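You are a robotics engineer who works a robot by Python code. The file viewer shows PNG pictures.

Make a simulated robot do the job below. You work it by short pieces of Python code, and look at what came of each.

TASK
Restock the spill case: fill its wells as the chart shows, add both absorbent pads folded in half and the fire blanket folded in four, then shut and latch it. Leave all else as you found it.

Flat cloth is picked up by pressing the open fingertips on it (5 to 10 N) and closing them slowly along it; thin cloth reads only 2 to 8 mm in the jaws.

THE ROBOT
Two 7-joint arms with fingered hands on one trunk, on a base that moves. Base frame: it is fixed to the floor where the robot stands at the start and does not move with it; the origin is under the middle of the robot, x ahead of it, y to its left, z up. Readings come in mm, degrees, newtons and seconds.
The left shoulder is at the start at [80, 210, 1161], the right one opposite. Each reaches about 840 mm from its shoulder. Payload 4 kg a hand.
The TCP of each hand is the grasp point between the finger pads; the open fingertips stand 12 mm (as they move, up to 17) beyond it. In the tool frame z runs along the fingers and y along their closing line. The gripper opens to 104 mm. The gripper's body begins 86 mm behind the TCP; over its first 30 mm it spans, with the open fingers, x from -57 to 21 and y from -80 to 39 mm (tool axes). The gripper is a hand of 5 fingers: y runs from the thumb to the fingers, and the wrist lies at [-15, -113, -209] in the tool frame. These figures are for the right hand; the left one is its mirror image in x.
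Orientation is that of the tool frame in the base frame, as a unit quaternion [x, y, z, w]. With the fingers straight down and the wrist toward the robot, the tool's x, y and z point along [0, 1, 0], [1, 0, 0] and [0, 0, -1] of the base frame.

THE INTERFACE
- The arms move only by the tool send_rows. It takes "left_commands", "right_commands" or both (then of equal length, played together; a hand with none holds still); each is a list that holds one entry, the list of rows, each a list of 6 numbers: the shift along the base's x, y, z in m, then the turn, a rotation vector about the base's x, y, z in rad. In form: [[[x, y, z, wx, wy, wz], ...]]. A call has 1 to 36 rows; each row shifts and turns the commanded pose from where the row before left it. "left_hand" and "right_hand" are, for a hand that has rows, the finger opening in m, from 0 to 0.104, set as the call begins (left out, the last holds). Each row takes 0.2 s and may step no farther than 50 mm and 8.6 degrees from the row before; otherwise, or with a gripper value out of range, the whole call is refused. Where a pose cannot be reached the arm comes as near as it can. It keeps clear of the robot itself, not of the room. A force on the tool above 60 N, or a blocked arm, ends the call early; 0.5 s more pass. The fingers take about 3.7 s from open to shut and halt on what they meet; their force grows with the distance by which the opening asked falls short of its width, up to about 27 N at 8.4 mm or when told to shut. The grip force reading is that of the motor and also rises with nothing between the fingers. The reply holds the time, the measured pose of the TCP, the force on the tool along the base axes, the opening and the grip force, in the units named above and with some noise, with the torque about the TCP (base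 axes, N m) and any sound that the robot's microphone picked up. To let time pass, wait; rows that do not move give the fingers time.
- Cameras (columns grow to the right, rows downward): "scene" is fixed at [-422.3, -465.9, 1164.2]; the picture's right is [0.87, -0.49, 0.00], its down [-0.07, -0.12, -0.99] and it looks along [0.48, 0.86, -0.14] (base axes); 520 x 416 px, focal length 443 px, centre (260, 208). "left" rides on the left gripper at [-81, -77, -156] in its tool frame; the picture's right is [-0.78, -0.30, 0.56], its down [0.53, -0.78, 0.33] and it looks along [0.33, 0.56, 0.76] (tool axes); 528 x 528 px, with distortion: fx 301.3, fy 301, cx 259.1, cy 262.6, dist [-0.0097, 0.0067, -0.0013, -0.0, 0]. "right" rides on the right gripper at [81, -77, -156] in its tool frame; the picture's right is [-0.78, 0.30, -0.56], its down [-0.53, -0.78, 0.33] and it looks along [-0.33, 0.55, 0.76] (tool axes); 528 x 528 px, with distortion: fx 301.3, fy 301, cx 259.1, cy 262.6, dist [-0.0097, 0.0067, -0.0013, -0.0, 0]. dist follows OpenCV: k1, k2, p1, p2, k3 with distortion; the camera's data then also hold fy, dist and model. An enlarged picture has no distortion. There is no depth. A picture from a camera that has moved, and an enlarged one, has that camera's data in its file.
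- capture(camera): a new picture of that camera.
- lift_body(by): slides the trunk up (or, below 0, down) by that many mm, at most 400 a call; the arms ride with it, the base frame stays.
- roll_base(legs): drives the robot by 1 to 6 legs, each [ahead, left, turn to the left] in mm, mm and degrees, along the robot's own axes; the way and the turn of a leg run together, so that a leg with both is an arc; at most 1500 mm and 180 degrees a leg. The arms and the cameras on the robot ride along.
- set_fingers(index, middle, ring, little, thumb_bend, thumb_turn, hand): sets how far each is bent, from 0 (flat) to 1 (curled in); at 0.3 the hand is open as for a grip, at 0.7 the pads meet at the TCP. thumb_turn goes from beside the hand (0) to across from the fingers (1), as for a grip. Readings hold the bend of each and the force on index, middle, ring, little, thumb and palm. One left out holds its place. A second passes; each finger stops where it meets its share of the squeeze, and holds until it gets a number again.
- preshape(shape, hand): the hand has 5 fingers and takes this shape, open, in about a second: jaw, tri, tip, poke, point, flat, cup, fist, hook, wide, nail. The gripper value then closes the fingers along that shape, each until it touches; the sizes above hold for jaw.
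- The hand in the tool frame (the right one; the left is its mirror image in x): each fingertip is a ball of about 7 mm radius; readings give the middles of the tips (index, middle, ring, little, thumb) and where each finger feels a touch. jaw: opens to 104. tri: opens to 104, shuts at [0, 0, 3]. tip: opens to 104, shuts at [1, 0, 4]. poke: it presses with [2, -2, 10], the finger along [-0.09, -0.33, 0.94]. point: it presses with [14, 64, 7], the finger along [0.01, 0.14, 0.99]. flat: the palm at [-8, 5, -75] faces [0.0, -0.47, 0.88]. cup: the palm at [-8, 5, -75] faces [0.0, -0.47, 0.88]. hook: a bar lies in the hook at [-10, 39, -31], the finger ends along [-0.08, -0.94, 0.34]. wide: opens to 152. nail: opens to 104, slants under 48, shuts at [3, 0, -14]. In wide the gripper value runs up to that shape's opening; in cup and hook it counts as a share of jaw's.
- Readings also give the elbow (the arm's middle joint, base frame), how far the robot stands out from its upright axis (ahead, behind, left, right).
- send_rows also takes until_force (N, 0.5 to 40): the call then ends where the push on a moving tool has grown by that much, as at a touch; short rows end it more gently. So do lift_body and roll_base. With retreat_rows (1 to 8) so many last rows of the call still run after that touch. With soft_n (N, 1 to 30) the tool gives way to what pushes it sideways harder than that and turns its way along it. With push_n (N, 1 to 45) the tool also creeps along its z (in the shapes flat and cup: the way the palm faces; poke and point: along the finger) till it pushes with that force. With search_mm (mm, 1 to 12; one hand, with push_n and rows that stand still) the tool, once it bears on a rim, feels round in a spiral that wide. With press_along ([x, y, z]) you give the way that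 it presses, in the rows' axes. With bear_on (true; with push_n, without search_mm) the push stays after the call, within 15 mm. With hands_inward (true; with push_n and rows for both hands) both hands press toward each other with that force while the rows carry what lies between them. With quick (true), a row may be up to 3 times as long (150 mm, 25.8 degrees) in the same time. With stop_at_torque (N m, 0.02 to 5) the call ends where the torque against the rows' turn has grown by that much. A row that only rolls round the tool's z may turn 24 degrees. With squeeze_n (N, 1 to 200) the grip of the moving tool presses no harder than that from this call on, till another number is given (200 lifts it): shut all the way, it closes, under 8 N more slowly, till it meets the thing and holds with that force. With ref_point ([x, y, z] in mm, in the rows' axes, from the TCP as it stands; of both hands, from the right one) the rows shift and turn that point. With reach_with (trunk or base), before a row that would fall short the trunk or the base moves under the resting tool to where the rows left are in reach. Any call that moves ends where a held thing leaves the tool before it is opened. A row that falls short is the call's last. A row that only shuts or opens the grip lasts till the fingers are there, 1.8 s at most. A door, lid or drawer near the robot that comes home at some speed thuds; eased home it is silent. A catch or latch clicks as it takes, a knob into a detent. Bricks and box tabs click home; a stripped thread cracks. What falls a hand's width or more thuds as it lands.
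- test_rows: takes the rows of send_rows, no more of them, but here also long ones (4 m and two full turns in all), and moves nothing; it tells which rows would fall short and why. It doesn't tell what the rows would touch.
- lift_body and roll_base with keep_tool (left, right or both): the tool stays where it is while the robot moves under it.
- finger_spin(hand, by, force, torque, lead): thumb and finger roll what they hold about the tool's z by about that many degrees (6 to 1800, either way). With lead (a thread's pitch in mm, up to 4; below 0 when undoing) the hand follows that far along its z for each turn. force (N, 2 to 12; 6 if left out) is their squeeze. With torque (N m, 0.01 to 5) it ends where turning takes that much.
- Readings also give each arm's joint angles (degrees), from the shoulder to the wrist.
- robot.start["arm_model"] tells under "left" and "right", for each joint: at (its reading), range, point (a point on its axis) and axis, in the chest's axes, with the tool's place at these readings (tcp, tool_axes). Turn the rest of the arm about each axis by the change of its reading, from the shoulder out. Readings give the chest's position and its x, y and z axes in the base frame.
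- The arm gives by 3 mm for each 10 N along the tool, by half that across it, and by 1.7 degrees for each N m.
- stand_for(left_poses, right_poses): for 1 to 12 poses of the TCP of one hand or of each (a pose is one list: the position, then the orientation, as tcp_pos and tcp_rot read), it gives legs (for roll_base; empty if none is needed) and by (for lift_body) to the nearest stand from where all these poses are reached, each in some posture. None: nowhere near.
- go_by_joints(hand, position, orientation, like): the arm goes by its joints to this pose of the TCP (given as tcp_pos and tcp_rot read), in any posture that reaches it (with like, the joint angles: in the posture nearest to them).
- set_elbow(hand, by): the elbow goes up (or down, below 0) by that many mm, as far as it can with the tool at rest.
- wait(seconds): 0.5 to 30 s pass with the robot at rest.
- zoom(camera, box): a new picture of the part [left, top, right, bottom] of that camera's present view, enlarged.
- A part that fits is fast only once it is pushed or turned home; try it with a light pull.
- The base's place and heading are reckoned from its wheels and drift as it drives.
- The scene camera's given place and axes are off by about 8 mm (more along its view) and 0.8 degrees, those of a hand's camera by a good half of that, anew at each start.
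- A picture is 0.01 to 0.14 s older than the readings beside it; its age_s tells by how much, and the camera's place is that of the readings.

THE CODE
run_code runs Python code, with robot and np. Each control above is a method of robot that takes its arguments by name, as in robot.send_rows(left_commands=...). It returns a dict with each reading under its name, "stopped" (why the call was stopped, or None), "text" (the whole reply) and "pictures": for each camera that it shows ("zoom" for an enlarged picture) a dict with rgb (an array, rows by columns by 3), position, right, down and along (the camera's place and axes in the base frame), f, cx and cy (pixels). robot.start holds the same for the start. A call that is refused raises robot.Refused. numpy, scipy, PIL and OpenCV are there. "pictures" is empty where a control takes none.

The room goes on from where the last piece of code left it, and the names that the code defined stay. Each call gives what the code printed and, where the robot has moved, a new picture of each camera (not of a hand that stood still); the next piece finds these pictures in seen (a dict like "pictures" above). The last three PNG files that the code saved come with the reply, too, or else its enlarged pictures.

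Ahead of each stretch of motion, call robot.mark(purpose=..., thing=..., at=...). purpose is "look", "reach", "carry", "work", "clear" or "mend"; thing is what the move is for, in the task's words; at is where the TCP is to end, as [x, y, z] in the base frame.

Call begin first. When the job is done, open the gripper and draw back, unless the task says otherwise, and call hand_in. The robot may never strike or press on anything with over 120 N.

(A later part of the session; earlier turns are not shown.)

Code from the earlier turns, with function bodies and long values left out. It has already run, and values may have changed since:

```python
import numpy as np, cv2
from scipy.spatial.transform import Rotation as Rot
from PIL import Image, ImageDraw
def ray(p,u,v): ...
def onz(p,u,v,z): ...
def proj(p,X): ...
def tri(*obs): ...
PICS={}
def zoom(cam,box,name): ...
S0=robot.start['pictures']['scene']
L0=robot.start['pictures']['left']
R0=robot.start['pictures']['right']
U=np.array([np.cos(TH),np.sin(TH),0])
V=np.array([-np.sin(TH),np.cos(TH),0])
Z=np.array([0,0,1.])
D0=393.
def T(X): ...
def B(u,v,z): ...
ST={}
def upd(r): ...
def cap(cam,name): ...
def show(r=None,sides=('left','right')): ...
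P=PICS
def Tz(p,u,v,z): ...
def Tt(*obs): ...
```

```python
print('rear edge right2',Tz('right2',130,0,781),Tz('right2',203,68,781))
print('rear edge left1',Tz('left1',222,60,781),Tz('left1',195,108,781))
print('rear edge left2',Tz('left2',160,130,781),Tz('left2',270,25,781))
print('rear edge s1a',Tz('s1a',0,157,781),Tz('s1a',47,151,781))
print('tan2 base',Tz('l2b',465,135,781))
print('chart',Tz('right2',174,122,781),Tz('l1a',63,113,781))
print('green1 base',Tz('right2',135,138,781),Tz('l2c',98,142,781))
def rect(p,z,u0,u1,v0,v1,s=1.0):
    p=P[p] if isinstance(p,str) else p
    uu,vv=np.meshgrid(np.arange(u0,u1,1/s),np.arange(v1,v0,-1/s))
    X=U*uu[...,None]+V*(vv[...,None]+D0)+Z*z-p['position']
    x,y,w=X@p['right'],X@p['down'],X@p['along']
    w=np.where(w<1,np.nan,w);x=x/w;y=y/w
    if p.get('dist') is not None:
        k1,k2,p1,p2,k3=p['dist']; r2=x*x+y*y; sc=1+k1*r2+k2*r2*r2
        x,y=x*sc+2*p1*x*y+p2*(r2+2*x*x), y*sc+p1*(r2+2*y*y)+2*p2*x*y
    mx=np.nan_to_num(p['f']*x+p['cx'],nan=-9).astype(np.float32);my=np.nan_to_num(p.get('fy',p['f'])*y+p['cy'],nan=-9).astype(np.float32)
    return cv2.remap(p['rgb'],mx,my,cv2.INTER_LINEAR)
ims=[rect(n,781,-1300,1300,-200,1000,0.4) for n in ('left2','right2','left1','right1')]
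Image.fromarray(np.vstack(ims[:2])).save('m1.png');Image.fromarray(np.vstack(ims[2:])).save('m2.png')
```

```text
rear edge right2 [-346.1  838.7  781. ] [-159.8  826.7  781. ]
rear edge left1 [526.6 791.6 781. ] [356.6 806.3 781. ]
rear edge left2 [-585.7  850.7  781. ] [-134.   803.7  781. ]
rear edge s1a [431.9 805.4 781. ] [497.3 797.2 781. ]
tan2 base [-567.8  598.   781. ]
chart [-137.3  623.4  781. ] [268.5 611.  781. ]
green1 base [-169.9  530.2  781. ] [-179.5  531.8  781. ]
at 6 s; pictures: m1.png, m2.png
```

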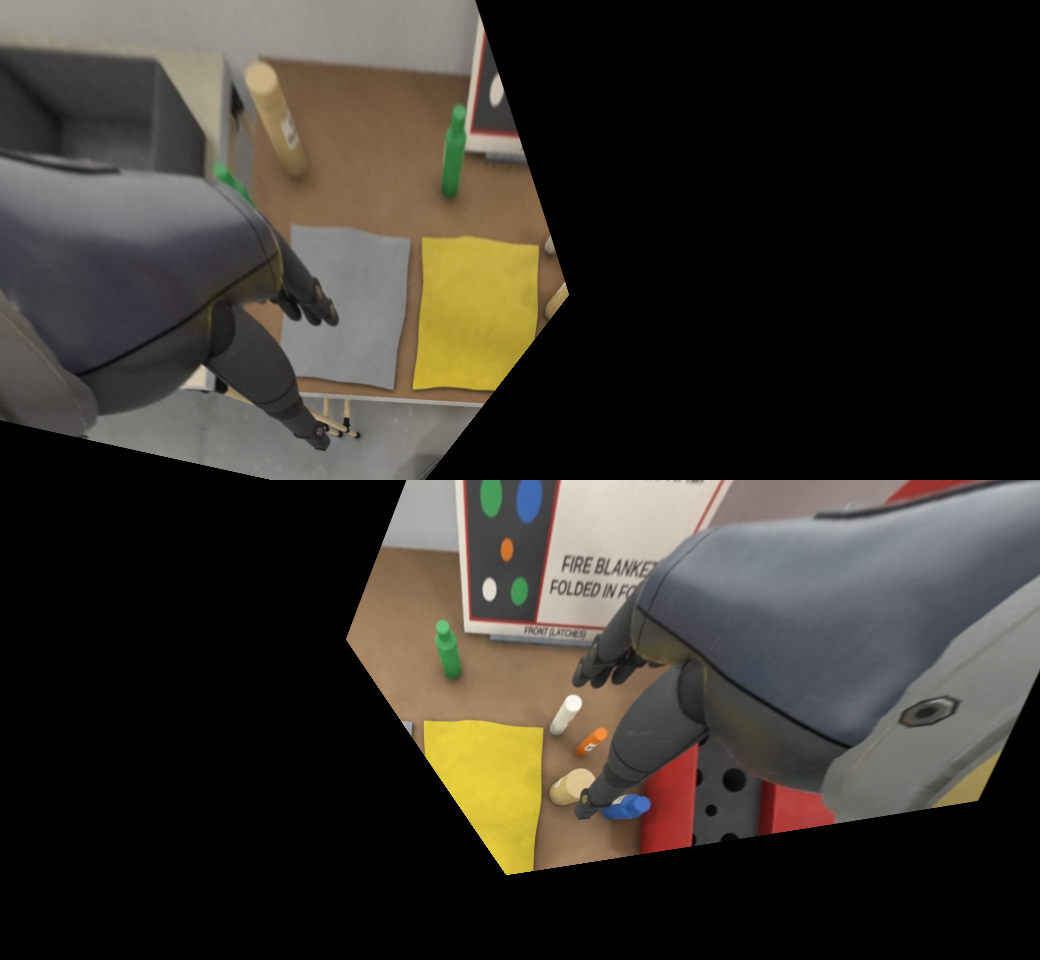

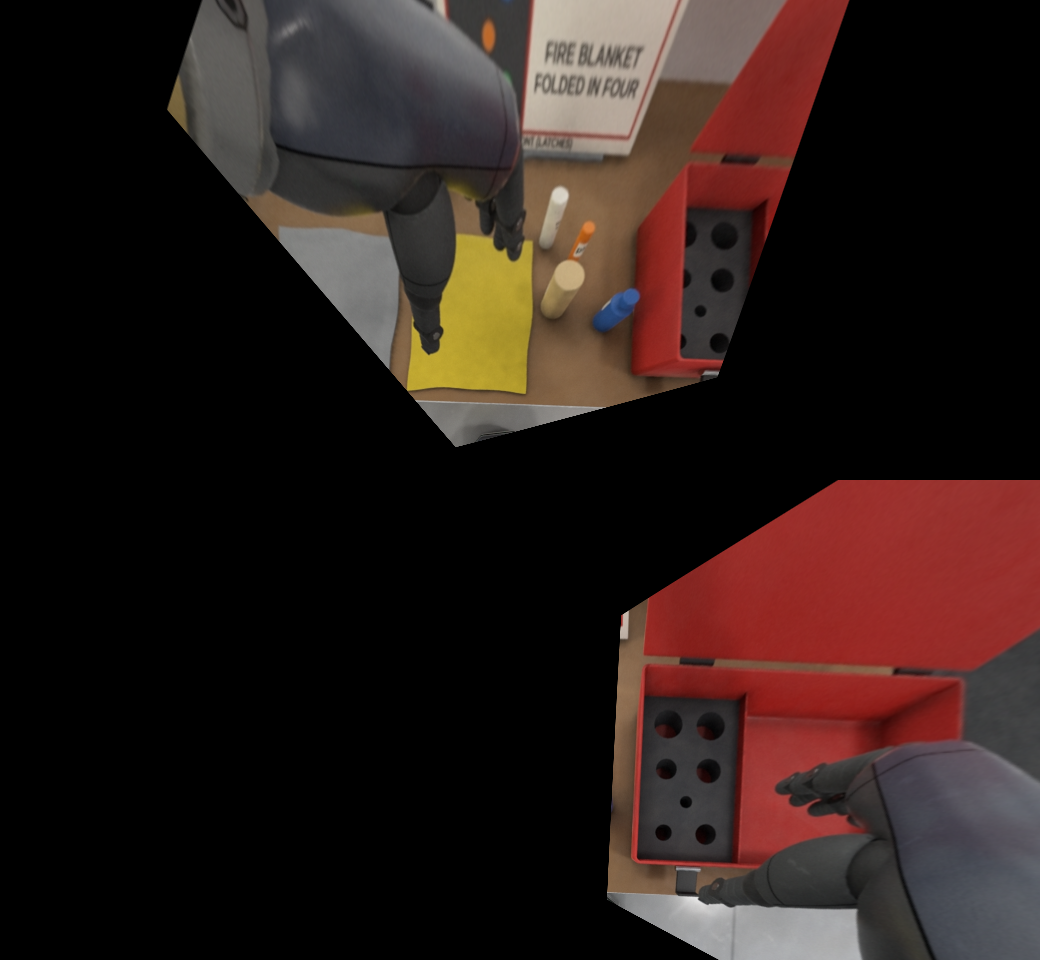

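```python
print('wells',Tt(('r1a',316,171),('l1b',160,72)),Tt(('r1a',338,306),('l1b',245,55)),Tt(('r1a',281,415),('l1b',297,84)),Tt(('r1b',375,164),('l1b',407,23)))
print('case FL top',Tt(('r1b',68,352),('l1b',420,110)),'RL top',Tt(('right1',55,78),('l1b',27,152)))
print('divider rear top',Tt(('r1a',400,97),('l1b',133,19)))
print('latch pin left',Tt(('r1b',286,329),('l1b',492,41)))
def ellipse_pts(p,cx,cy,r0,r1,n=48,sign=None):
    g=cv2.GaussianBlur(p['rgb'].astype(np.float32),(0,0),1.0)
    out=[]
    for a in np.linspace(0,2*np.pi,n,endpoint=False):
        rs=np.arange(r0,r1,0.25)
        xs=(cx+rs*np.cos(a)).astype(np.float32)[None];ys=(cy+rs*np.sin(a)).astype(np.float32)[None]
        v=cv2.remap(g,xs,ys,cv2.INTER_LINEAR)[0]
        d=np.gradient(v,axis=0)
        s=np.linalg.norm(d,axis=1) if sign is None else sign*d.sum(1)
        i=np.argmax(s);out.append((xs[0,i],ys[0,i]))
    return np.array(out)
from scipy.optimize import least_squares
def fitcirc(p,pts,z):
    X=np.array([T(onz(p,u,v,z))[:2] for u,v in pts]);c=np.median(X,0)
    f=lambda q:np.linalg.norm(X-q[:2],axis=1)-q[2]
    s=least_squares(f,[c[0],c[1],np.median(np.linalg.norm(X-c,axis=1))],loss='cauchy',f_scale=0.4)
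    return s.x, np.median(abs(s.fun))
for nm,pn,cx,cy,r0,r1 in [('tanL','r1a',162,147,35,68),('tanR','r1a',316,171,30,56),('greenM','r1a',179,299,28,52),('blue','r1a',338,306,28,50),('orange','r1a',281,415,15,30),('white','r1b',207,189,28,45),('greenF','r1b',375,164,28,46)]:
    pts=ellipse_pts(P[pn],cx,cy,r0,r1,sign=1)
    print(nm,fitcirc(P[pn],pts,835))
```

```text
wells (array([454.9, 361.2, 821.5]), [4.3, 4.3]) (array([447.2, 258. , 825.2]), [5.4, 5.4]) (array([395.9, 187.8, 827.7]), [6.1, 6.1]) (array([437.5, 115. , 830.1]), [6.5, 6.5])
case FL top (array([274.8,  58.8, 896.6]), [2.6, 2.6]) RL top (array([298.2, 426.8, 887.4]), [2.0, 2.0])
divider rear top (array([529.4, 426.4, 835.5]), [4.1, 4.1])
latch pin left (array([361.5,  42.2, 863.2]), [5.1, 5.1])
tanL (array([356.6, 351.2,  31. ]), np.float64(0.11566710332993857))
tanR (array([449.6, 346.9,  30.9]), np.float64(0.14602320209366226))
greenM (array([352. , 252.6,  22.8]), np.float64(0.10652452248548805))
blue (array([445. , 248.4,  26.7]), np.float64(0.1422058972471607))
orange (array([395.3, 180.1,  13.4]), np.float64(0.09290654755853289))
white (array([345.6, 112.9,  18. ]), np.float64(0.0781779709092465))
greenF (array([438.4, 108.8,  22.6]), np.float64(0.09877174604660865))
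at 6 s; pictures: none, as the robot has not moved
```

```python
src=r'''
import numpy as np, cv2
from scipy.spatial.transform import Rotation as Rot
from scipy.optimize import least_squares
class BA:
    def __init__(s):
        s.par={};s.prior={};s.obs=[];s.meta={};s.extra=[]
        for c,(a,b) in dict(left=(3.5,0.4),right=(3.5,0.4),scene=(9,0.8)).items():
            s.par['cam_'+c]=np.zeros(6);s.prior['cam_'+c]=(np.zeros(6),np.array([a,a,a*1.3,b,b,b]))
    def stand(s,k,init,sig=(50,50,5)):
        s.par['st%s'%k]=np.array(init,float);s.prior['st%s'%k]=(np.array(init,float),np.array(sig,float))
    def Rs(s,k,par=None):
        par=par or s.par; tu,tv,th=par['st%s'%k];c,sn=np.cos(np.radians(th)),np.sin(np.radians(th))
        return np.array([[c,sn,0],[-sn,c,0],[0,0,1]]),np.array([tu,tv,0])
    def cam(s,name,par=None):
        par=par or s.par
        p,c,k=s.meta[name]
        R=np.array([p['right'],p['down'],p['along']],float).T
        u_,_,vt=np.linalg.svd(R);R=u_@vt
        d=par['cam_'+c];o=np.array(p['position'],float)+R@d[:3];R=R@Rot.from_rotvec(np.radians(d[3:])).as_matrix()
        A,t=s.Rs(k,par)
        return A@R,A@o+t,p
    def norm(s,name,pts):
        p=s.meta[name][0];pts=np.array(pts,float).reshape(-1,2)
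        if p.get('dist') is not None:
            K=np.array([[p['f'],0,p['cx']],[0,p.get('fy',p['f']),p['cy']],[0,0,1]])
            xy=cv2.undistortPoints(pts[:,None],K,np.array(p['dist']))[:,0]
        else: xy=(pts-[p['cx'],p['cy']])/p['f']
        return np.c_[xy,np.ones(len(xy))]
    def onz(s,name,pts,z):
        R,o,p=s.cam(name);d=s.norm(name,pts)@R.T
        return (o+d*((z-o[2])/d[:,2])[:,None]).squeeze()
    def onplane(s,name,pts,ax,val):
        R,o,p=s.cam(name);d=s.norm(name,pts)@R.T
        return (o+d*((val-o[ax])/d[:,ax])[:,None]).squeeze()
    def proj(s,name,X):
        R,o,p=s.cam(name);Y=(np.array(X,float)-o)@R
        w=np.where(Y[...,2]<1,np.nan,Y[...,2]);x=Y[...,0]/w;y=Y[...,1]/w
        if p.get('dist') is not None:
            k1,k2,p1,p2,k3=p['dist']; r2=x*x+y*y; sc=1+k1*r2+k2*r2*r2
            x,y=x*sc+2*p1*x*y+p2*(r2+2*x*x), y*sc+p1*(r2+2*y*y)+2*p2*x*y
        return np.stack([p['f']*x+p['cx'],p.get('fy',p['f'])*y+p['cy']],-1)
    def tri(s,*obs):
        A=np.zeros((3,3));b=np.zeros(3);rs=[]
        for n,u,v in obs:
            R,o,p=s.cam(n);d=R@s.norm(n,[u,v])[0];d/=np.linalg.norm(d);M=np.eye(3)-np.outer(d,d);A+=M;b+=M@o;rs.append((o,M))
        X=np.linalg.solve(A,b);return X,[round(float(np.linalg.norm(M@(X-o))),1) for o,M in rs]
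    def point(s,lm,*obs,init=None,sig=1.0):
        if lm not in s.par: s.par[lm]=np.array(init,float) if init is not None else s.tri(*obs)[0]
        for n,u,v in obs: s.obs.append(('pt',n,lm,s.norm(n,[u,v])[0],sig))
    def circle(s,lm,n,pts,init=None,sig=0.5):
        if lm not in s.par: s.par[lm]=np.array(init,float)
        s.obs.append(('ci',n,lm,s.norm(n,pts),sig))
    def edge(s,n,pts,sig=1.0):
        s.obs.append(('ed',n,'zt',s.norm(n,pts),sig))
    def res(s,par,detail=False):
        cams={};out=[];det=[]
        for ty,n,lm,d,sig in s.obs:
            if n not in cams: cams[n]=s.cam(n,par)
            R,o,p=cams[n]
            if ty=='pt':
                Y=(par[lm]-o)@R; r=(Y[:2]/Y[2]-d[:2])*450/sig
            elif ty=='ci':
                c=par[lm];D=d@R.T;X=o+D*((c[2]-o[2])/D[:,2])[:,None]
                r=(np.linalg.norm(X[:,:2]-c[:2],axis=1)-c[3])/sig*np.sqrt(6/len(d))
            elif ty=='ed':
                D=d@R.T;D/=np.linalg.norm(D,axis=1)[:,None];w=np.array([0,-o[1],par['zt'][0]-o[2]]);nn=np.cross(w,[1,0,0]);nn/=np.linalg.norm(nn)
                r=D@nn*450/sig
            out.append(r);det.append((n,lm,float(np.sqrt(np.mean(r**2)))))
        for k,(m,sg) in s.prior.items(): out.append((par[k]-m)/sg)
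        for f in s.extra: out.append(np.atleast_1d(f(par)))
        return det if detail else np.concatenate(out)
    def solve(s,keys=None):
        keys=keys or list(s.par);sz=[len(s.par[k]) for k in keys];ix=np.r_[0,np.cumsum(sz)]
        def un(x):
            d=dict(s.par);d.update({k:x[ix[i]:ix[i+1]] for i,k in enumerate(keys)});return d
        r=least_squares(lambda x:s.res(un(x)),np.concatenate([s.par[k] for k in keys]),loss='soft_l1',x_scale='jac',max_nfev=40,diff_step=None)
        s.par=un(r.x);C=np.linalg.pinv(r.jac.T@r.jac);sd=np.sqrt(np.diag(C));s.sd={k:sd[ix[i]:ix[i+1]] for i,k in enumerate(keys)}
        return r.cost
'''
open('balib.py','w').write(src);exec(src)
ba=BA()
ba.stand('S',[0,-393,12.4],(0.01,20,2)) # true base frame: scene camera and first stand
ba.stand(1,[0,-393,10.4],(6,20,3));ba.stand(2,[0,-393,9.1],(6,20,3))
ba.par['zt']=np.array([781.])
def reg(n,c,k): ba.meta[n]=(P[n],c,'S' if c=='scene' else k)
for n in ['scene0','s0c','scene1','s1a','scene2','s2a','s2b','s2c','s2d']: reg(n,'scene','S')
for n in ['left0','l0a','l0b']: reg(n,'left','S')
for n in ['left1','l1a','l1b']: reg(n,'left',1)
for n in ['right1','r1a','r1b','r1c']: reg(n,'right',1)
for n in ['left2','l2a','l2b','l2c','l2d','l2e']: reg(n,'left',2)
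for n in ['right2','r2a']: reg(n,'right',2)
def ell(pn,cx,cy,a,b,ang,sign=1,w=0.3,n=40):
    g=cv2.GaussianBlur(P[pn]['rgb'].astype(np.float32),(0,0),1.0);out=[]
    c,s_=np.cos(np.radians(ang)),np.sin(np.radians(ang))
    for t in np.linspace(0,2*np.pi,n,endpoint=False):
        dx,dy=a*np.cos(t),b*np.sin(t);dx,dy=c*dx-s_*dy,s_*dx+c*dy
        rs=np.linspace(1-w,1+w,81);xs=(cx+rs*dx).astype(np.float32)[None];ys=(cy+rs*dy).astype(np.float32)[None]
        v=cv2.remap(g,xs,ys,cv2.INTER_LINEAR,borderMode=cv2.BORDER_REPLICATE)[0];d=np.gradient(v,axis=0)
        sc=np.linalg.norm(d,axis=1) if sign is None else sign*d.sum(1)
        i=np.argmax(sc)
        if 2<xs[0,i]<g.shape[1]-3 and 2<ys[0,i]<g.shape[0]-3: out.append((xs[0,i],ys[0,i]))
    return np.array(out)
W={'tanL':('r1a',162,147,35,68),'tanR':('r1a',316,171,30,56),'greenM':('r1a',179,299,28,52),'blue':('r1a',338,306,28,50),'orange':('r1a',281,415,15,30),'white':('r1b',207,189,28,45),'greenF':('r1b',375,164,28,46)}
def clean(pts):
    for it in range(3):
        (cx,cy),(A,Bb),an=cv2.fitEllipse(pts.astype(np.float32));c,s_=np.cos(np.radians(an)),np.sin(np.radians(an))
        d=pts-[cx,cy];x=d@[c,s_];y=d@[-s_,c];e=abs(np.hypot(x/A*2,y/Bb*2)-1)*(A+Bb)/4
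        pts=pts[e<max(0.7,np.percentile(e,80))]
    return pts
for nm,(pn,cx,cy,r0,r1) in W.items():
    pts=clean(ellipse_pts(P[pn],cx,cy,r0,r1,sign=1));x=fitcirc(P[pn],pts,828)[0]
    ba.circle('w_'+nm,pn,pts,init=[x[0],x[1]+15,828,x[2]])
E={'l1b':{'tanR':(160,72,31,17,-38),'blue':(245,55,33,17,-35),'orange':(297,84,18,10,-33),'greenF':(407,23,37,18,-30)},
   'l0a':{'blue':(198,445,43,22,92),'orange':(276,464,24,13,90)}}
for pn in E:
    im=P[pn]['rgb'].copy()
    for nm,e in E[pn].items():
        pts=clean(ell(pn,*e));ba.circle('w_'+nm,pn,pts)
        for x,y in pts: cv2.circle(im,(int(round(x)),int(round(y))),1,(0,255,0),-1)
    Image.fromarray(im).save('chk_'+pn+'.png')
ba.extra.append(lambda p:np.array([p['w_'+k][2]-p['w_tanL'][2] for k in W if k!='tanL'])/0.2)
ba.point('tcorner',('s0c',371,277),('l0b',394,428))
ba.point('bcorner',('s0c',420,260),('l0b',384,401))
ba.point('yRR',('l2c',339,32),('r2a',129,75),('l1a',109,374))
ba.point('yRL',('l2c',95,230),('right2',44,158),sig=1.5)
ba.point('yFL',('l2c',253,485),('s2a',272,277),('l2d',437,122))
ba.point('yFR',('left1',439,306),('s2d',469,141),sig=1.5)
ba.point('gFR',('l2d',313,206),('s2c',341,255))
ba.point('white',('r2a',232,61),('l1a',56,281))
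ba.point('orange',('r2a',275,183),('l1a',153,214))
ba.point('blue',('r2a',324,468),('l1a',391,101),('s1a',126,199))
ba.point('tan',('r2a',171,312),('l1a',244,286))
ba.point('green',('right2',149,100),('l2c',66,77),sig=1.5)
ba.point('divR',('r1a',400,97),('l1b',133,19),('s1a',216,140),sig=1.5)
ba.edge('s2a',[(58,414),(519,237)]);ba.edge('s2d',[(1,346),(519,182)]);ba.edge('s1a',[(148,414),(422,328)])
ba.edge('l2d',[(1,432),(527,157)],1.5);ba.edge('l1b',[(430,527),(527,307)],1.5);ba.edge('r1b',[(128,526),(315,455)],1.5);ba.edge('l0a',[(372,12),(527,268)],1.5)
ba.extra.append(lambda p:np.array([p['tcorner'][1]/1,(p['tcorner'][2]-p['zt'][0])/1]+[(p[k][2]-p['zt'][0]-5.5)/1.5 for k in('yRR','yRL','yFL','yFR','gFR')]))
print(ba.solve())
np.set_printoptions(precision=2, suppress=True)
for k in ba.par: print(k,ba.par[k],ba.sd[k])
print([(a,b,round(c,1)) for a,b,c in ba.res(ba.par,True) if c>0.8])
```

```text
30.019663286935675
cam_left [ 1.69 -2.33  7.96  0.46  0.44 -0.33] [3.69 3.92 7.96 0.2  0.26 0.26]
cam_right [-4.67 -8.44 13.33  0.3  -0.12 -0.14] [4.67 6.09 8.69 0.34 0.33 0.31]
cam_scene [-0.56  6.31 -4.01 -0.04  0.2  -0.11] [ 7.51  9.25 10.43  0.41  0.35  0.4 ]
stS [   0.  -380.6   12.6] [0.01 5.78 0.43]
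st1 [   2.15 -384.62   10.37] [4.44 5.95 0.4 ]
st2 [   8.76 -385.01    9.02] [6.85 6.76 0.42]
zt [777.84] [10.4]
w_tanL [334.18 382.6  830.05  30.71] [6.59 5.58 9.88 0.51]
w_tanR [426.32 382.07 830.07  30.57] [7.52 5.53 9.88 0.48]
w_greenM [333.58 284.76 830.05  22.52] [6.43 4.17 9.88 0.39]
w_blue [425.5  284.43 830.08  26.3 ] [7.32 4.13 9.88 0.4 ]
w_orange [379.14 214.9  830.03  13.12] [6.76 3.15 9.88 0.22]
w_white [332.79 146.47 830.05  17.81] [6.27 2.28 9.88 0.33]
w_greenF [424.44 146.16 830.03  22.3 ] [7.13 2.3  9.88 0.34]
tcorner [888.86  -0.27 777.67] [13.6   1.01 10.45]
bcorner [936.65 -11.05 782.21] [18.13  4.25 12.74]
yRR [ 12.34 397.91 783.64] [ 5.09  6.33 10.46]
yRL [-278.65  396.02  783.45] [ 6.79  6.19 10.47]
yFL [-277.83   23.24  783.54] [ 6.4   1.68 10.47]
yFR [  6.88  25.99 783.58] [ 4.94  1.6  10.49]
gFR [-326.35   17.43  783.77] [ 6.82  1.68 10.46]
white [ 44.94 399.25 869.27] [ 5.34  8.13 10.96]
orange [105.93 344.83 866.35] [ 5.7   7.05 10.91]
blue [193.63 211.3  867.62] [ 6.43  4.43 10.52]
tan [ 68.27 243.14 871.86] [ 5.26  4.68 10.46]
green [-217.3   523.62  874.76] [ 6.47  9.15 10.05]
divR [491.3  442.99 847.64] [ 9.55  7.98 10.68]
[('s0c', 'bcorner', 1.0), ('l2c', 'green', 1.2), ('s2a', 'zt', 3.9)]
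at 6 s; pictures: chk_l1b.png, chk_l0a.png
```

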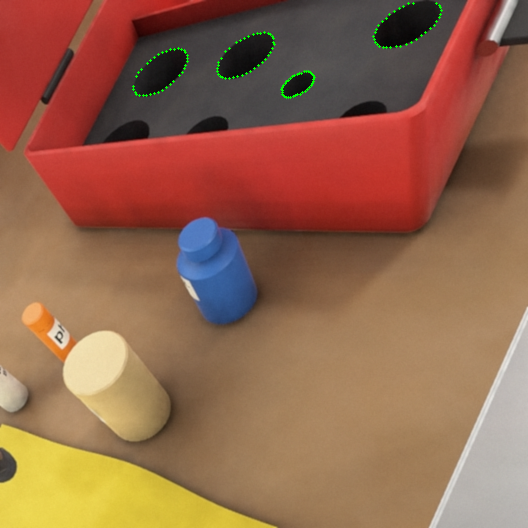

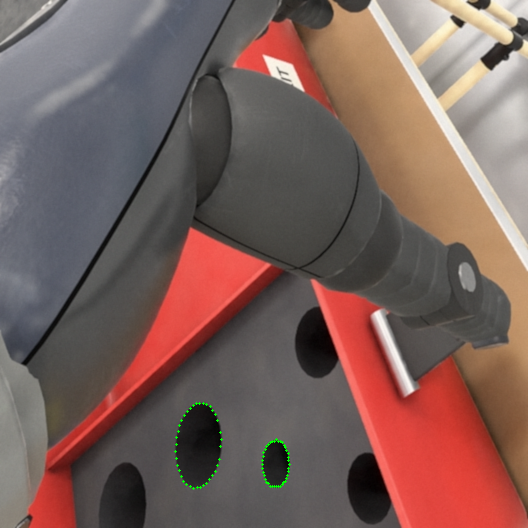

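```python
src=src.replace("out.append(r);det.append","out.append(np.sign(r)*np.sqrt(2*(np.sqrt(1+r*r)-1)+1e-18) if 0 else r/np.power(1+r*r/4,0.25));det.append").replace("loss='soft_l1',","")
old=ba;exec(src);ba=BA();ba.__dict__.update(old.__dict__)
ba.obs=[o for o in ba.obs if not(o[0]=='ed' and o[1]=='s2a')]
print(ba.solve())
for k in ba.par: print(k,ba.par[k],ba.sd[k])
def tool(side):
    return np.array(ST[side+'_tcp_pos'],float),Rot.from_quat(ST[side+'_tcp_rot']).as_matrix()
ims=[]
for side,box in (('right',[190,200,350,450]),('left',[170,200,330,450])):
    p=robot.zoom(camera=side,box=box)['pictures']['zoom'];P['f_'+side]=p;reg('f_'+side,side,2);im=p['rgb'].copy()
    o,R=tool(side);A,t=ba.Rs(2)
    for tip in ST[side+'_fingertips']:
        X=o+R@np.array(tip);q=proj(p,X);rr=7*p['f']/((X-p['position'])@p['along'])
        cv2.circle(im,(int(q[0]),int(q[1])),int(rr),(255,0,0),1)
        q=ba.proj('f_'+side,A@X+t);cv2.circle(im,(int(q[0]),int(q[1])),int(rr),(0,255,0),1)
    ims.append(im)
Image.fromarray(np.hstack(ims)).save('tips.png')
z=zoom('scene',[125,235,235,300],'s2g');reg('s2g','scene','S')
```

```text
19.133697861953586
cam_left [ 2.04 -1.07 -3.88  0.46  0.56 -0.21] [2.67 2.81 2.95 0.16 0.2  0.2 ]
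cam_right [-2.26 -2.58  1.08 -0.06 -0.08 -0.19] [2.74 2.86 3.32 0.27 0.3  0.25]
cam_scene [-1.9   0.83 -3.45  0.17  0.18  0.09] [7.14 6.92 8.04 0.33 0.31 0.34]
stS [  -0.   -378.08   12.34] [0.01 4.4  0.33]
st1 [   0.52 -375.46   10.07] [3.43 2.78 0.32]
st2 [   1.74 -374.28    8.83] [4.4  3.23 0.35]
zt [790.71] [5.18]
w_tanL [322.38 378.2  842.34  30.23] [3.53 3.69 4.48 0.38]
w_tanR [413.26 377.9  842.36  30.1 ] [4.   3.7  4.49 0.35]
w_greenM [322.14 281.91 842.34  22.22] [3.35 2.75 4.49 0.3 ]
w_blue [413.   281.77 842.36  25.97] [3.78 2.78 4.49 0.28]
w_orange [367.44 213.03 842.33  12.97] [3.41 2.13 4.48 0.17]
w_white [321.85 145.36 842.34  17.63] [3.18 1.58 4.49 0.26]
w_greenF [412.58 145.27 842.33  22.04] [3.56 1.65 4.48 0.25]
tcorner [870.2    0.01 790.68] [8.4  0.95 5.28]
bcorner [917.32  -9.89 795.42] [12.71  3.79  7.99]
yRR [  4.62 392.77 796.45] [3.63 4.66 5.23]
yRL [-282.71  390.31  796.3 ] [5.45 4.37 5.27]
yFL [-281.69   22.74  796.09] [4.81 1.51 5.35]
yFR [  0.4   25.32 796.41] [3.52 1.51 5.35]
gFR [-329.7    16.93  796.25] [5.17 1.63 5.32]
white [ 37.15 395.45 880.  ] [3.73 6.49 6.63]
orange [ 97.76 341.57 877.34] [3.86 5.63 6.51]
blue [184.22 208.85 880.09] [4.07 3.53 5.79]
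tan [ 60.6  240.69 883.01] [3.48 3.62 5.93]
green [-222.32  516.23  886.31] [5.24 6.83 5.32]
divR [476.57 437.55 860.17] [6.19 6.17 5.92]
at 6 s; pictures: tips.png, s2g.png
```

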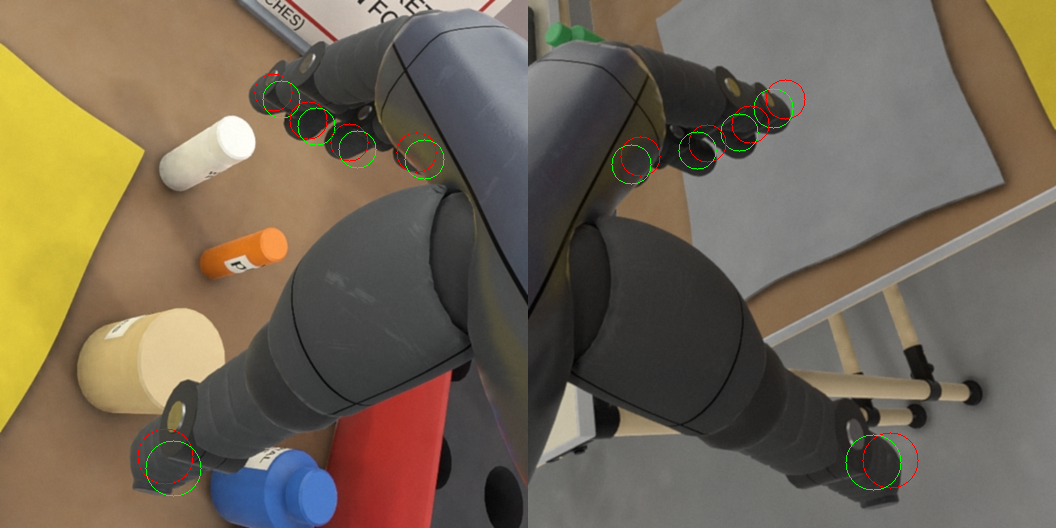

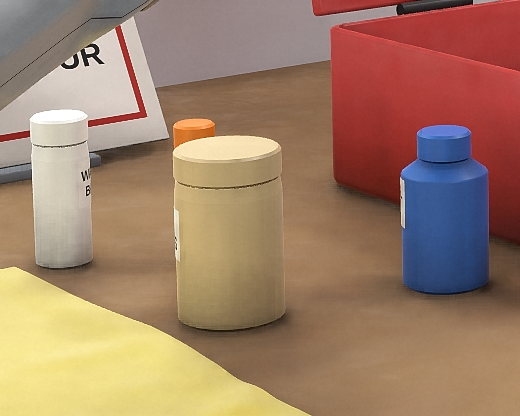

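```python
def toolpt(name,side,Xtool,uv,sig=1.5):
    p=P[name];o,R=tool(side);Rc=np.array([p['right'],p['down'],p['along']]).T;u_,_,vt=np.linalg.svd(Rc);Rc=u_@vt
    Y0=Rc.T@(o+R@np.array(Xtool)-p['position']);d=ba.norm(name,uv)[0]
    def f(par):
        c=par['cam_'+side];Y=Rot.from_rotvec(np.radians(c[3:])).as_matrix().T@(Y0-c[:3])
        return (Y[:2]-d[:2]*Y[2])/sig
    ba.extra.append(f)
for i,uv in zip((0,1,2,4),[(271,93),(309,121),(351,143),(163,458)]): toolpt('f_right','right',ST['right_fingertips'][i],uv,2)
for i,uv in zip((0,1,2,4),[(242,111),(210,136),(169,157),(340,470)]): toolpt('f_left','left',ST['left_fingertips'][i],uv,2)
ba.point('white',('s2g',59,116));ba.point('orange',('s2g',194,123));ba.point('tan',('s2g',227,149));ba.point('blue',('s2g',443,132))
print(ba.solve())
for k in ba.par: print(k,ba.par[k],ba.sd[k])
def width(n,c,uvL,uvR):
    R,o,p=ba.cam(n);out=[]
    for uv in (uvL,uvR):
        d=(R@ba.norm(n,uv)[0])[:2];d/=np.linalg.norm(d);w=c[:2]-o[:2];out.append(d[0]*w[1]-d[1]*w[0])
    return np.array(out),abs(out[0]-out[1])
print('white',width('s2g',ba.par['white'],(33,200),(90,200)))
print('tan',width('s2g',ba.par['tan'],(176,260),(284,260)))
print('blue',width('s2g',ba.par['blue'],(402,240),(489,240)),width('s2g',ba.par['blue'],(417,148),(471,148)))
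print('orange',width('s2g',ba.par['orange'],(173,132),(215,132)))
for k in ('white','tan','blue'):
    c=ba.par[k];print(k,[ (h,ba.proj('s2g',[c[0],c[1],c[2]-h])) for h in (10,15,20,25,85,90,95)])
```

```text
20.6690975943118
cam_left [ 2.8  -2.44 -5.17  0.55  0.62 -0.1 ] [1.16 1.13 1.78 0.13 0.16 0.15]
cam_right [ 0.01 -0.85  0.68 -0.12 -0.04 -0.08] [1.39 1.3  2.09 0.25 0.28 0.22]
cam_scene [-1.64  0.55 -3.67  0.22  0.28  0.15] [6.46 6.4  6.48 0.3  0.28 0.28]
stS [  -0.   -376.46   12.21] [0.01 3.16 0.25]
st1 [  -0.25 -374.08    9.93] [3.1  1.73 0.27]
st2 [   0.97 -373.54    8.66] [3.7  1.69 0.29]
zt [792.24] [3.83]
w_tanL [321.82 377.63 843.96  30.19] [2.53 2.43 3.05 0.3 ]
w_tanR [412.57 377.31 843.98  30.06] [2.77 2.54 3.06 0.26]
w_greenM [321.57 281.46 843.96  22.18] [2.35 1.85 3.05 0.25]
w_blue [412.3  281.31 843.97  25.93] [2.55 1.97 3.05 0.21]
w_orange [366.79 212.7  843.95  12.94] [2.29 1.53 3.04 0.14]
w_white [321.28 145.11 843.96  17.6 ] [2.2  1.19 3.05 0.23]
w_greenF [411.85 145.03 843.95  22.01] [2.36 1.32 3.05 0.2 ]
tcorner [868.87  -0.03 792.19] [6.07 0.95 3.94]
bcorner [915.83 -10.08 796.96] [11.07  3.72  7.14]
yRR [  4.58 392.24 798.03] [2.81 3.48 3.91]
yRL [-282.42  389.64  797.86] [4.02 3.25 3.96]
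yFL [-281.28   22.65  797.62] [3.6  1.5  4.07]
yFR [  0.3   25.41 797.93] [2.76 1.47 4.06]
gFR [-329.23   16.83  797.78] [3.87 1.63 4.06]
white [ 36.95 394.55 881.85] [2.96 4.8  4.82]
orange [ 97.89 341.58 878.15] [3.03 4.21 4.76]
blue [183.72 208.52 881.79] [3.06 2.68 4.19]
tan [ 60.   239.87 885.62] [2.7  2.64 4.16]
green [-222.13  515.29  887.89] [4.03 5.6  4.27]
divR [475.68 436.75 861.9 ] [4.99 5.15 4.77]
white (array([-16.48,  16.32]), np.float64(32.80189824142121))
tan (array([-29.3 ,  29.04]), np.float64(58.341923630659494))
blue (array([-25.21,  24.97]), np.float64(50.183723028109284)) (array([-15.7 ,  15.26]), np.float64(30.959265815864114))
orange (array([-12.72,  11.73]), np.float64(24.456774011839798))
white [(10, array([ 58.98, 132.57])), (15, array([ 59.31, 140.77])), (20, array([ 59.65, 148.95])), (25, array([ 59.98, 157.13])), (85, array([ 63.97, 254.59])), (90, array([ 64.31, 262.65])), (95, array([ 64.63, 270.7 ]))]
tan [(10, array([227.81, 168.42])), (15, array([228.07, 177.3 ])), (20, array([228.34, 186.18])), (25, array([228.6 , 195.05])), (85, array([231.73, 300.63])), (90, array([231.99, 309.36])), (95, array([232.25, 318.08]))]
blue [(10, array([444.42, 148.74])), (15, array([444.55, 157.21])), (20, array([444.68, 165.66])), (25, array([444.81, 174.11])), (85, array([446.32, 274.72])), (90, array([446.44, 283.05])), (95, array([446.57, 291.36]))]
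at 6 s; pictures: none, as the robot has not moved
```

```python
print('tan2',ba.onz('l2b',(398,83),886),'green2',ba.onz('l2b',(363,253),888))
print('table left edge',ba.onz('l2b',[(388,62),(413,250)],792),'leg',ba.onz('left2',(335,386),0),ba.onz('l2e',(424,251),0))
AM=robot.start['arm_model']
def fk(side,q):
    m=AM[side];R=np.eye(3);t=np.zeros(3);pts=[]
    for a0,pt,ax,a in zip(m['at'],m['point'],m['axis'],q):
        pt=np.array(pt);pts.append(R@pt+t)
        Rj=Rot.from_rotvec(np.array(ax)/np.linalg.norm(ax)*np.radians(a-a0)).as_matrix()
        t=t+R@(pt-Rj@pt);R=R@Rj
    return R@np.array(m['tcp'])+t,R@np.array(m['tool_axes']).T,pts
def ik(side,pos,Rm,q0,w=0.02,qref=None):
    rg=np.array(AM[side]['range']);qref=rg.mean(1) if qref is None else np.array(qref)
    def f(q):
        p,R,_=fk(side,q);return np.r_[p-pos,Rot.from_matrix(R@Rm.T).as_rotvec()*200,w*((q-qref)/(rg[:,1]-rg[:,0])*2)**3*30]
    s=least_squares(f,np.clip(q0,rg[:,0]+1,rg[:,1]-1),bounds=(rg[:,0],rg[:,1]),max_nfev=60)
    return s.x,np.linalg.norm(s.fun[:6]),np.min(np.minimum(s.x-rg[:,0],rg[:,1]-s.x))
# tool orientation in table frame: yaw 0 = wrist toward the robot (tool y along +v); pitch>0 tips the fingers away
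def RT(yaw=0,pitch=0,roll=0):
    R0=np.array([[-1,0,0],[0,1,0],[0,0,-1.]]).T
    return Rot.from_euler('z',yaw,degrees=True).as_matrix()@Rot.from_euler('x',pitch,degrees=True).as_matrix()@Rot.from_euler('y',roll,degrees=True).as_matrix()@R0
def chk(side,stand,cz,pos,R,q0=None,w=0.02):
    a=np.radians(90+stand[2]);C=np.array([[np.cos(a),-np.sin(a),0],[np.sin(a),np.cos(a),0],[0,0,1]])
    p=C.T@(np.array(pos,float)-[stand[0],stand[1],cz])-[2.7,0,0]
    if q0 is None: q0=[0,40,-30,90,30,-60,30] if side=='right' else [0,40,30,90,-30,-60,-30]
    q,e,mg=ik(side,p,C.T@R,np.array(q0,float),w);el=C@fk(side,q)[2][3]+[stand[0],stand[1],cz]
    return q,e,mg,el
np.set_printoptions(precision=1, suppress=True)
print(fk('left',ST['left_joint angles'])[0],fk('right',ST['right_joint angles'])[0])
for cz in (1160,1260,1360):
  for pos in ([360,150,900],[360,380,900],[40,395,880]):
    print(cz,pos,chk('right',(130,-220,0),cz,pos,RT(0)))
for pos in ([-80,150,900],[-80,380,900]):
    print(pos,chk('left',(130,-220,0),1260,pos,RT(0)),chk('left',(130,-220,0),1260,pos,RT(0),ST['left_joint angles']))
```

```text
tan2 [-597.97  549.16  886.  ] green2 [-661.34  369.09  888.  ]
table left edge [[-703.03  806.08  792.  ]
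 [-700.49  466.42  792.  ]] leg [-678.48   18.17    0.  ] [-798.68   16.9     0.  ]
[297.9 345.2 -98.5] [591.2   4.7 -80.9]
1160 [360, 150, 900] (array([  46.2,    7.4,  -36.8,  136.2,    9.5, -105.1,   -2.5]), np.float64(0.0029120064413113256), np.float64(9.897559608660742), array([ 365.7, -134.9,  860.4]))
1160 [360, 380, 900] (array([ 27.2,  44.3, -33.8,  86.2,  19.1, -86.1,  11.5]), np.float64(0.013566173423806597), np.float64(28.920422407480572), array([441.5,  28.6, 934. ]))
1160 [40, 395, 880] (array([-13.9,  62.4, -48.3,  54.7,  13.6, -79.4,  52.1]), np.float64(0.0024042939669040187), np.float64(35.63313974888911), array([ 293.2,  113.4, 1010. ]))
1260 [360, 150, 900] (array([ 16.8, -13.4,  -5.1, 126.5,   6.2, -76.9, -11.7]), np.float64(0.005070841793922534), np.float64(20.52682223278417), array([ 316.9, -227.8,  972.7]))
1260 [360, 380, 900] (array([ 22.3,  31.8, -26.1,  79.8,  11. , -71.6,   4.8]), np.float64(0.004141658878143657), np.float64(43.414650082757134), array([403.3, -13.3, 995.8]))
1260 [40, 395, 880] (array([-23.5,  50.4, -26.9,  45.7,  -5.9, -66.1,  47.4]), np.float64(0.0015190609562117658), np.float64(43.67871214994724), array([ 261.6,   62.9, 1055.7]))
1360 [360, 150, 900] (array([ 12.2, -19.8,  -0.9, 110.7,   7.9, -54.7, -13.9]), np.float64(0.0027249844981618856), np.float64(36.347055028287016), array([ 315.9, -260. , 1084.4]))
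1360 [360, 380, 900] (array([ 20.5,  26.4, -24.8,  66.9,   9.1, -54.2,   2.7]), np.float64(0.001338290005498841), np.float64(60.78774529311951), array([ 389.9,  -35.5, 1083.3]))
1360 [40, 395, 880] (array([-32.1,  49.5,  -8.6,  25. , -22.1, -46.8,  50.7]), np.float64(0.001880770063195689), np.float64(23.040139271383406), array([ 229.3,   41.6, 1150.6]))
[-80, 150, 900] (array([-27.2, -16.1,  27.1, 126.8,   5.4, -75.4,   3.8]), np.float64(0.0016185514439037217), np.float64(20.21007653150008), array([-116.5, -235.3,  977. ])) (array([-47.4, -20.5,  42.5, 126.8,   7.2, -74.6,  11.8]), np.float64(0.008958491919427648), np.float64(20.210819955770404), array([-157.4, -232.6,  984.7]))
[-80, 380, 900] (array([-21.6,  33.6,  36.1,  80. , -10. , -71.7, -15.9]), np.float64(0.004763759376948818), np.float64(43.34036314024037), array([ -11.7,   -4.4, 1002. ])) (array([-107. ,  -37.2,   90. ,   96.2,   22.4,  -45.1,   26.3]), np.float64(78.34131251613616), np.float64(5.0839133791669155e-08), array([-258.2, -108.2, 1021.9]))
at 6 s; pictures: none, as the robot has not moved
```

```python
CUR=[2]
def o2t(X):
    A,t=ba.Rs(CUR[0]);return A@np.array(X,float)+t
def t2o(X):
    A,t=ba.Rs(CUR[0]);return A.T@(np.array(X,float)-t)
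def pose(side):
    A,t=ba.Rs(CUR[0]);return o2t(ST[side+'_tcp_pos']),A@Rot.from_quat(ST[side+'_tcp_rot']).as_matrix()
def ypr(R):
    return Rot.from_matrix(R@RT().T).as_euler('ZXY',degrees=True)
def basepose():
    x,y,h=ST['robot x, y, heading'];p=o2t([x,y,0]);return np.array([p[0],p[1],h-ba.par['st%s'%CUR[0]][2]-90])
def show(r=None,sides=('left','right')):
    if r is not None:
        upd(r); print('stopped:',r.get('stopped'))
        ex=[l for l in r['text'].split('\n') if not any(l.startswith(k+':') for k in robot.start)]
        if ex: print('  >>',ex)
    A,_=ba.Rs(CUR[0])
    print('t',ST['t'],'base',basepose(),'chest z',ST['chest position'][2])
    for s in sides:
        p,R=pose(s)
        print(s,p,'ypr',ypr(R),'F',A@ST[s+'_force'],'w',ST[s+'_gripper_width'],'gf',ST[s+'_gripper_force'],'ff',ST[s+'_finger forces'])
        print('    q',ST[s+'_joint angles'],'elbow',o2t(ST[s+'_elbow']))
def mark(purpose,thing,at): robot.mark(purpose=purpose,thing=thing,at=[round(float(x),1) for x in t2o(at)])
def newstand():
    k=CUR[0]+1;ba.stand(k,ba.par['st%s'%CUR[0]],(25,25,2));CUR[0]=k
def drive(u,v,h=0,purpose='reach',thing='',side='left',**kw):
    b=basepose();a=np.radians(90+b[2]);d=np.array([u-b[0],v-b[1]]);dh=h-b[2]
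    a2=a+np.radians(dh)/2;k=1 if abs(dh)<1e-3 else np.radians(dh)/2/np.sin(np.radians(dh)/2)
    leg=[float(k*(d@[np.cos(a2),np.sin(a2)])),float(k*(d@[-np.sin(a2),np.cos(a2)])),float(dh)]
    p=pose(side)[0];Rz=Rot.from_euler('z',dh,degrees=True).as_matrix()
    mark(purpose,thing,Rz@(p-[b[0],b[1],0])+[u,v,0])
    r=robot.roll_base(legs=[leg],**kw);upd(r);newstand();return r
def Z_(cam,box,name):
    p=zoom(cam,box,name);reg(name,cam,CUR[0]);return p
def keep(tag):
    for k in seen: P[k+tag]=seen[k];reg(k+tag,k,CUR[0])
def C_(cam,name):
    p=cap(cam,name);reg(name,cam,CUR[0]);return p
for st in [(-350,-130,0),(-350,-110,0),(-350,-130,8)]:
    for yaw in (0,30,50):
        print(st,yaw,chk('right',st,1260,[-661,369,875],RT(yaw)))
    print(chk('left',st,1260,[-598,549,875],RT(0)))
mark('reach','far tan and green bottles',pose('left')[0]+[0,0,100])
show(robot.lift_body(by=100))
show(drive(-345,-125,3,'reach','far tan and green bottles'))
```

```text
(-350, -130, 0) 0 (array([-59.3,  72. ,  31.3,   2. , -68.2, -55.5,  74.4]), np.float64(13.27138961631939), np.float64(4.440892098500626e-16), array([-384.6,   81.8, 1151.6]))
(-350, -130, 0) 30 (array([-48.6,  64.9, -35.2,  18.2,   9.3, -49.2,  39.3]), np.float64(0.004904259022466204), np.float64(16.22143145816128), array([-329.6,  131.3, 1118.5]))
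(-350, -130, 0) 50 (array([-44.5,  63.3, -30.9,  20.7,  23.5, -44.7,   7.1]), np.float64(0.0038440345412757452), np.float64(18.66935408758811), array([-313.8,  140.7, 1110.7]))
(array([ -7.4,  46.2,  30.1,  52.9, -10. , -59.4, -19. ]), np.float64(0.0017802992140992153), np.float64(50.92221009022982), array([-522.5,  149.4, 1040.8]))
(-350, -110, 0) 0 (array([-60.7,  71.9,  11. ,   2. , -48.3, -58.2,  75.9]), np.float64(6.367245382673684), np.float64(4.440892098500626e-16), array([-383.9,  100.6, 1148.5]))
(-350, -110, 0) 30 (array([-46.4,  62.2, -43.1,  26.3,  12.7, -53.3,  44. ]), np.float64(0.0019516429285321903), np.float64(24.317223122654813), array([-316.4,  155.9, 1107.6]))
(-350, -110, 0) 50 (array([-41.2,  61.1, -43.5,  28.9,  28.6, -47.2,  14.6]), np.float64(0.0012594486906346177), np.float64(26.89340949608789), array([-296.8,  168.9, 1102.8]))
(array([ -7.6,  41.8,  27.7,  59.6,  -7.2, -62.3, -18.2]), np.float64(0.0011030363870777968), np.float64(52.746895827746535), array([-524.7,  151.5, 1025.3]))
(-350, -130, 8) 0 (array([-50.1,  67.6, -26.6,  11.3, -11.5, -64.4,  75.6]), np.float64(0.01231121989659839), np.float64(9.290322927427438), array([-376.5,  126.6, 1129.6]))
(-350, -130, 8) 30 (array([-35.3,  58.1, -42.8,  35. ,  10.4, -57.2,  44.6]), np.float64(0.0004842576674917899), np.float64(33.03395499049329), array([-311.1,  165.4, 1089.8]))
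(-350, -130, 8) 50 (array([-30.3,  57.1, -42.7,  37.1,  25.2, -50.7,  16.2]), np.float64(0.0005835917911199799), np.float64(35.09216238225381), array([-292.2,  176.2, 1085.4]))
(array([ -8.9,  50.9,  15.9,  41.7,  -5.2, -55.1, -11.7]), np.float64(0.0006261589565168788), np.float64(39.70704959790403), array([-558.5,  138.4, 1056.7]))
stopped: None
t 7.4 base [  -0.3 -372.7    2. ] chest z 1260.8
left [-356.8  -82.7 1159. ] ypr [ 2.  -0.2 -0.1] F [-0.3  1.8  0.4] w 103.7 gf 0.1 ff [0.0, 0.0, 0.0, 0.0, 0.0, 0.1]
    q [-87.0, -66.5, 144.0, 130.5, 86.3, -112.3, 20.7] elbow [-477.8 -336.  1126. ]
right [ -27.3  222.6 1176. ] ypr [ 1.9 -0.  -0.2] F [ 0.1 -1.2  0.5] w 103.7 gf 0.1 ff [0.0, 0.1, 0.0, 0.1, 0.0, 0.0]
    q [4.5, 88.2, -59.3, 71.0, 44.3, -97.7, 52.3] elbow [ 238.7   12.1 1241. ]
stopped: None
t 10.6 base [-341.  -129.5    2.7] chest z 1260.8
left [-703.4  154.6 1160. ] ypr [ 2.9 -0.2 -0.1] F [1.1 1.  0.9] w 103.7 gf 0.0 ff [0.0, 0.0, 0.0, 0.0, 0.1, 0.1]
    q [-87.1, -66.7, 144.1, 130.4, 86.5, -112.3, 20.8] elbow [-820.2  -99.8 1127. ]
right [-378.6  465.  1176.9] ypr [ 2.9 -0.  -0.2] F [-0.4 -0.7  0.4] w 103.7 gf 0.1 ff [0.1, 0.0, 0.1, 0.0, 0.0, 0.0]
    q [4.6, 88.2, -59.3, 71.2, 44.4, -97.8, 52.3] elbow [-109.   259.2 1241. ]
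at 11 s; pictures: scene, right, left
```

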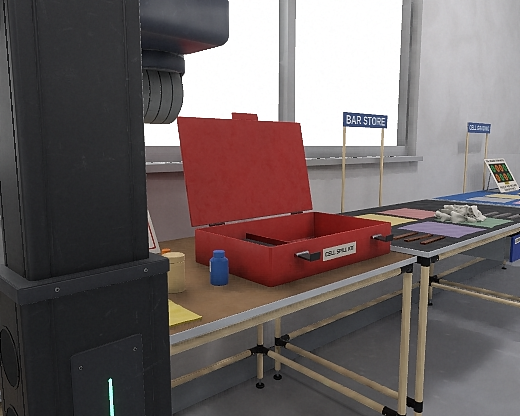

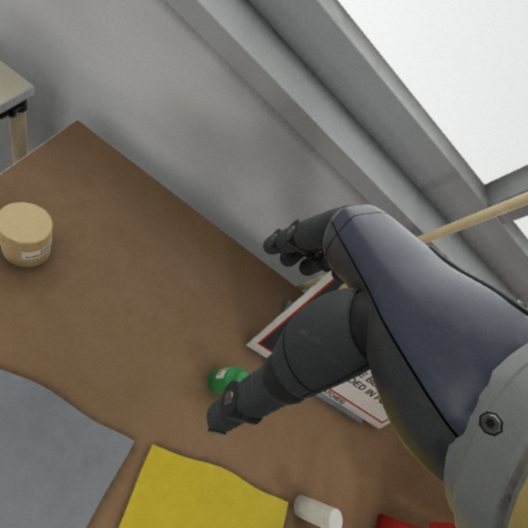

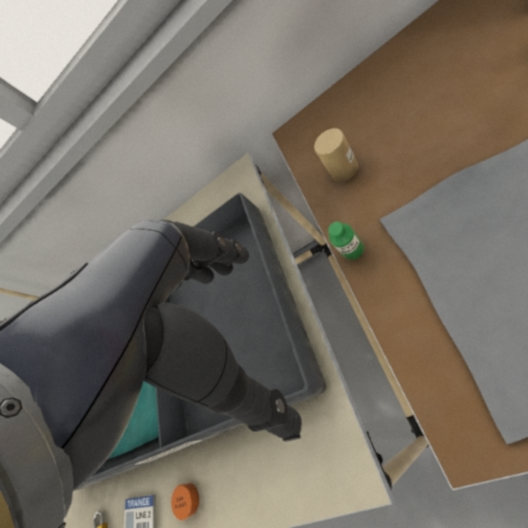

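```python
keep('3')
Z_('left',[285,115,435,265],'l3a')
Z_('right',[0,170,130,300],'r3a')
Z_('right',[100,340,288,528],'r3b')
```

```text
at 11 s; pictures: l3a.png, r3a.png, r3b.png
```

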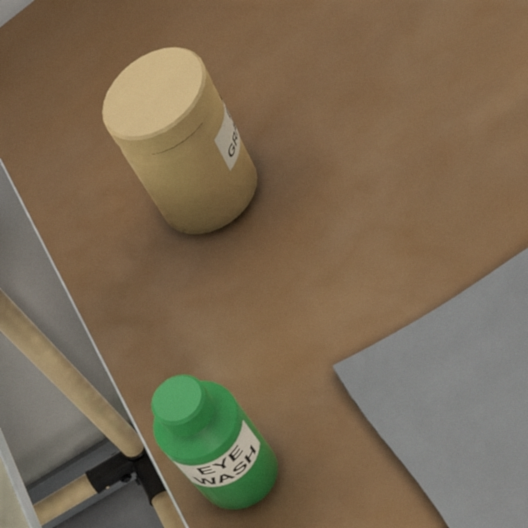

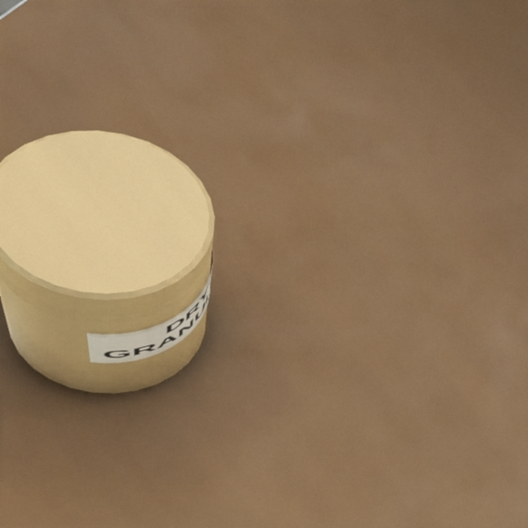

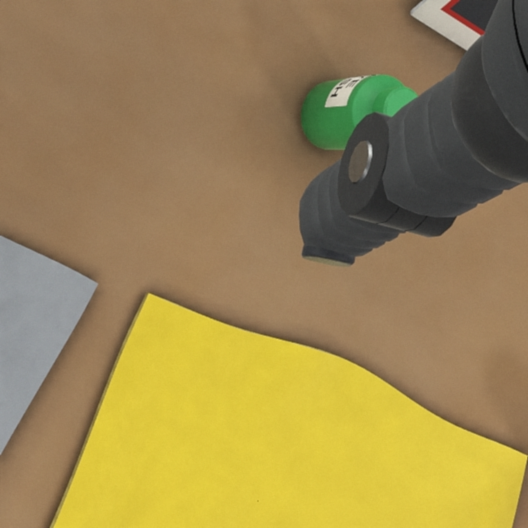

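```python
Z_('scene',[165,100,405,292],'s3a')
Z_('left',[378,378,528,528],'l3b')
Z_('scene',[290,215,410,311],'s3b')
```

```text
at 11 s; pictures: s3a.png, l3b.png, s3b.png
```

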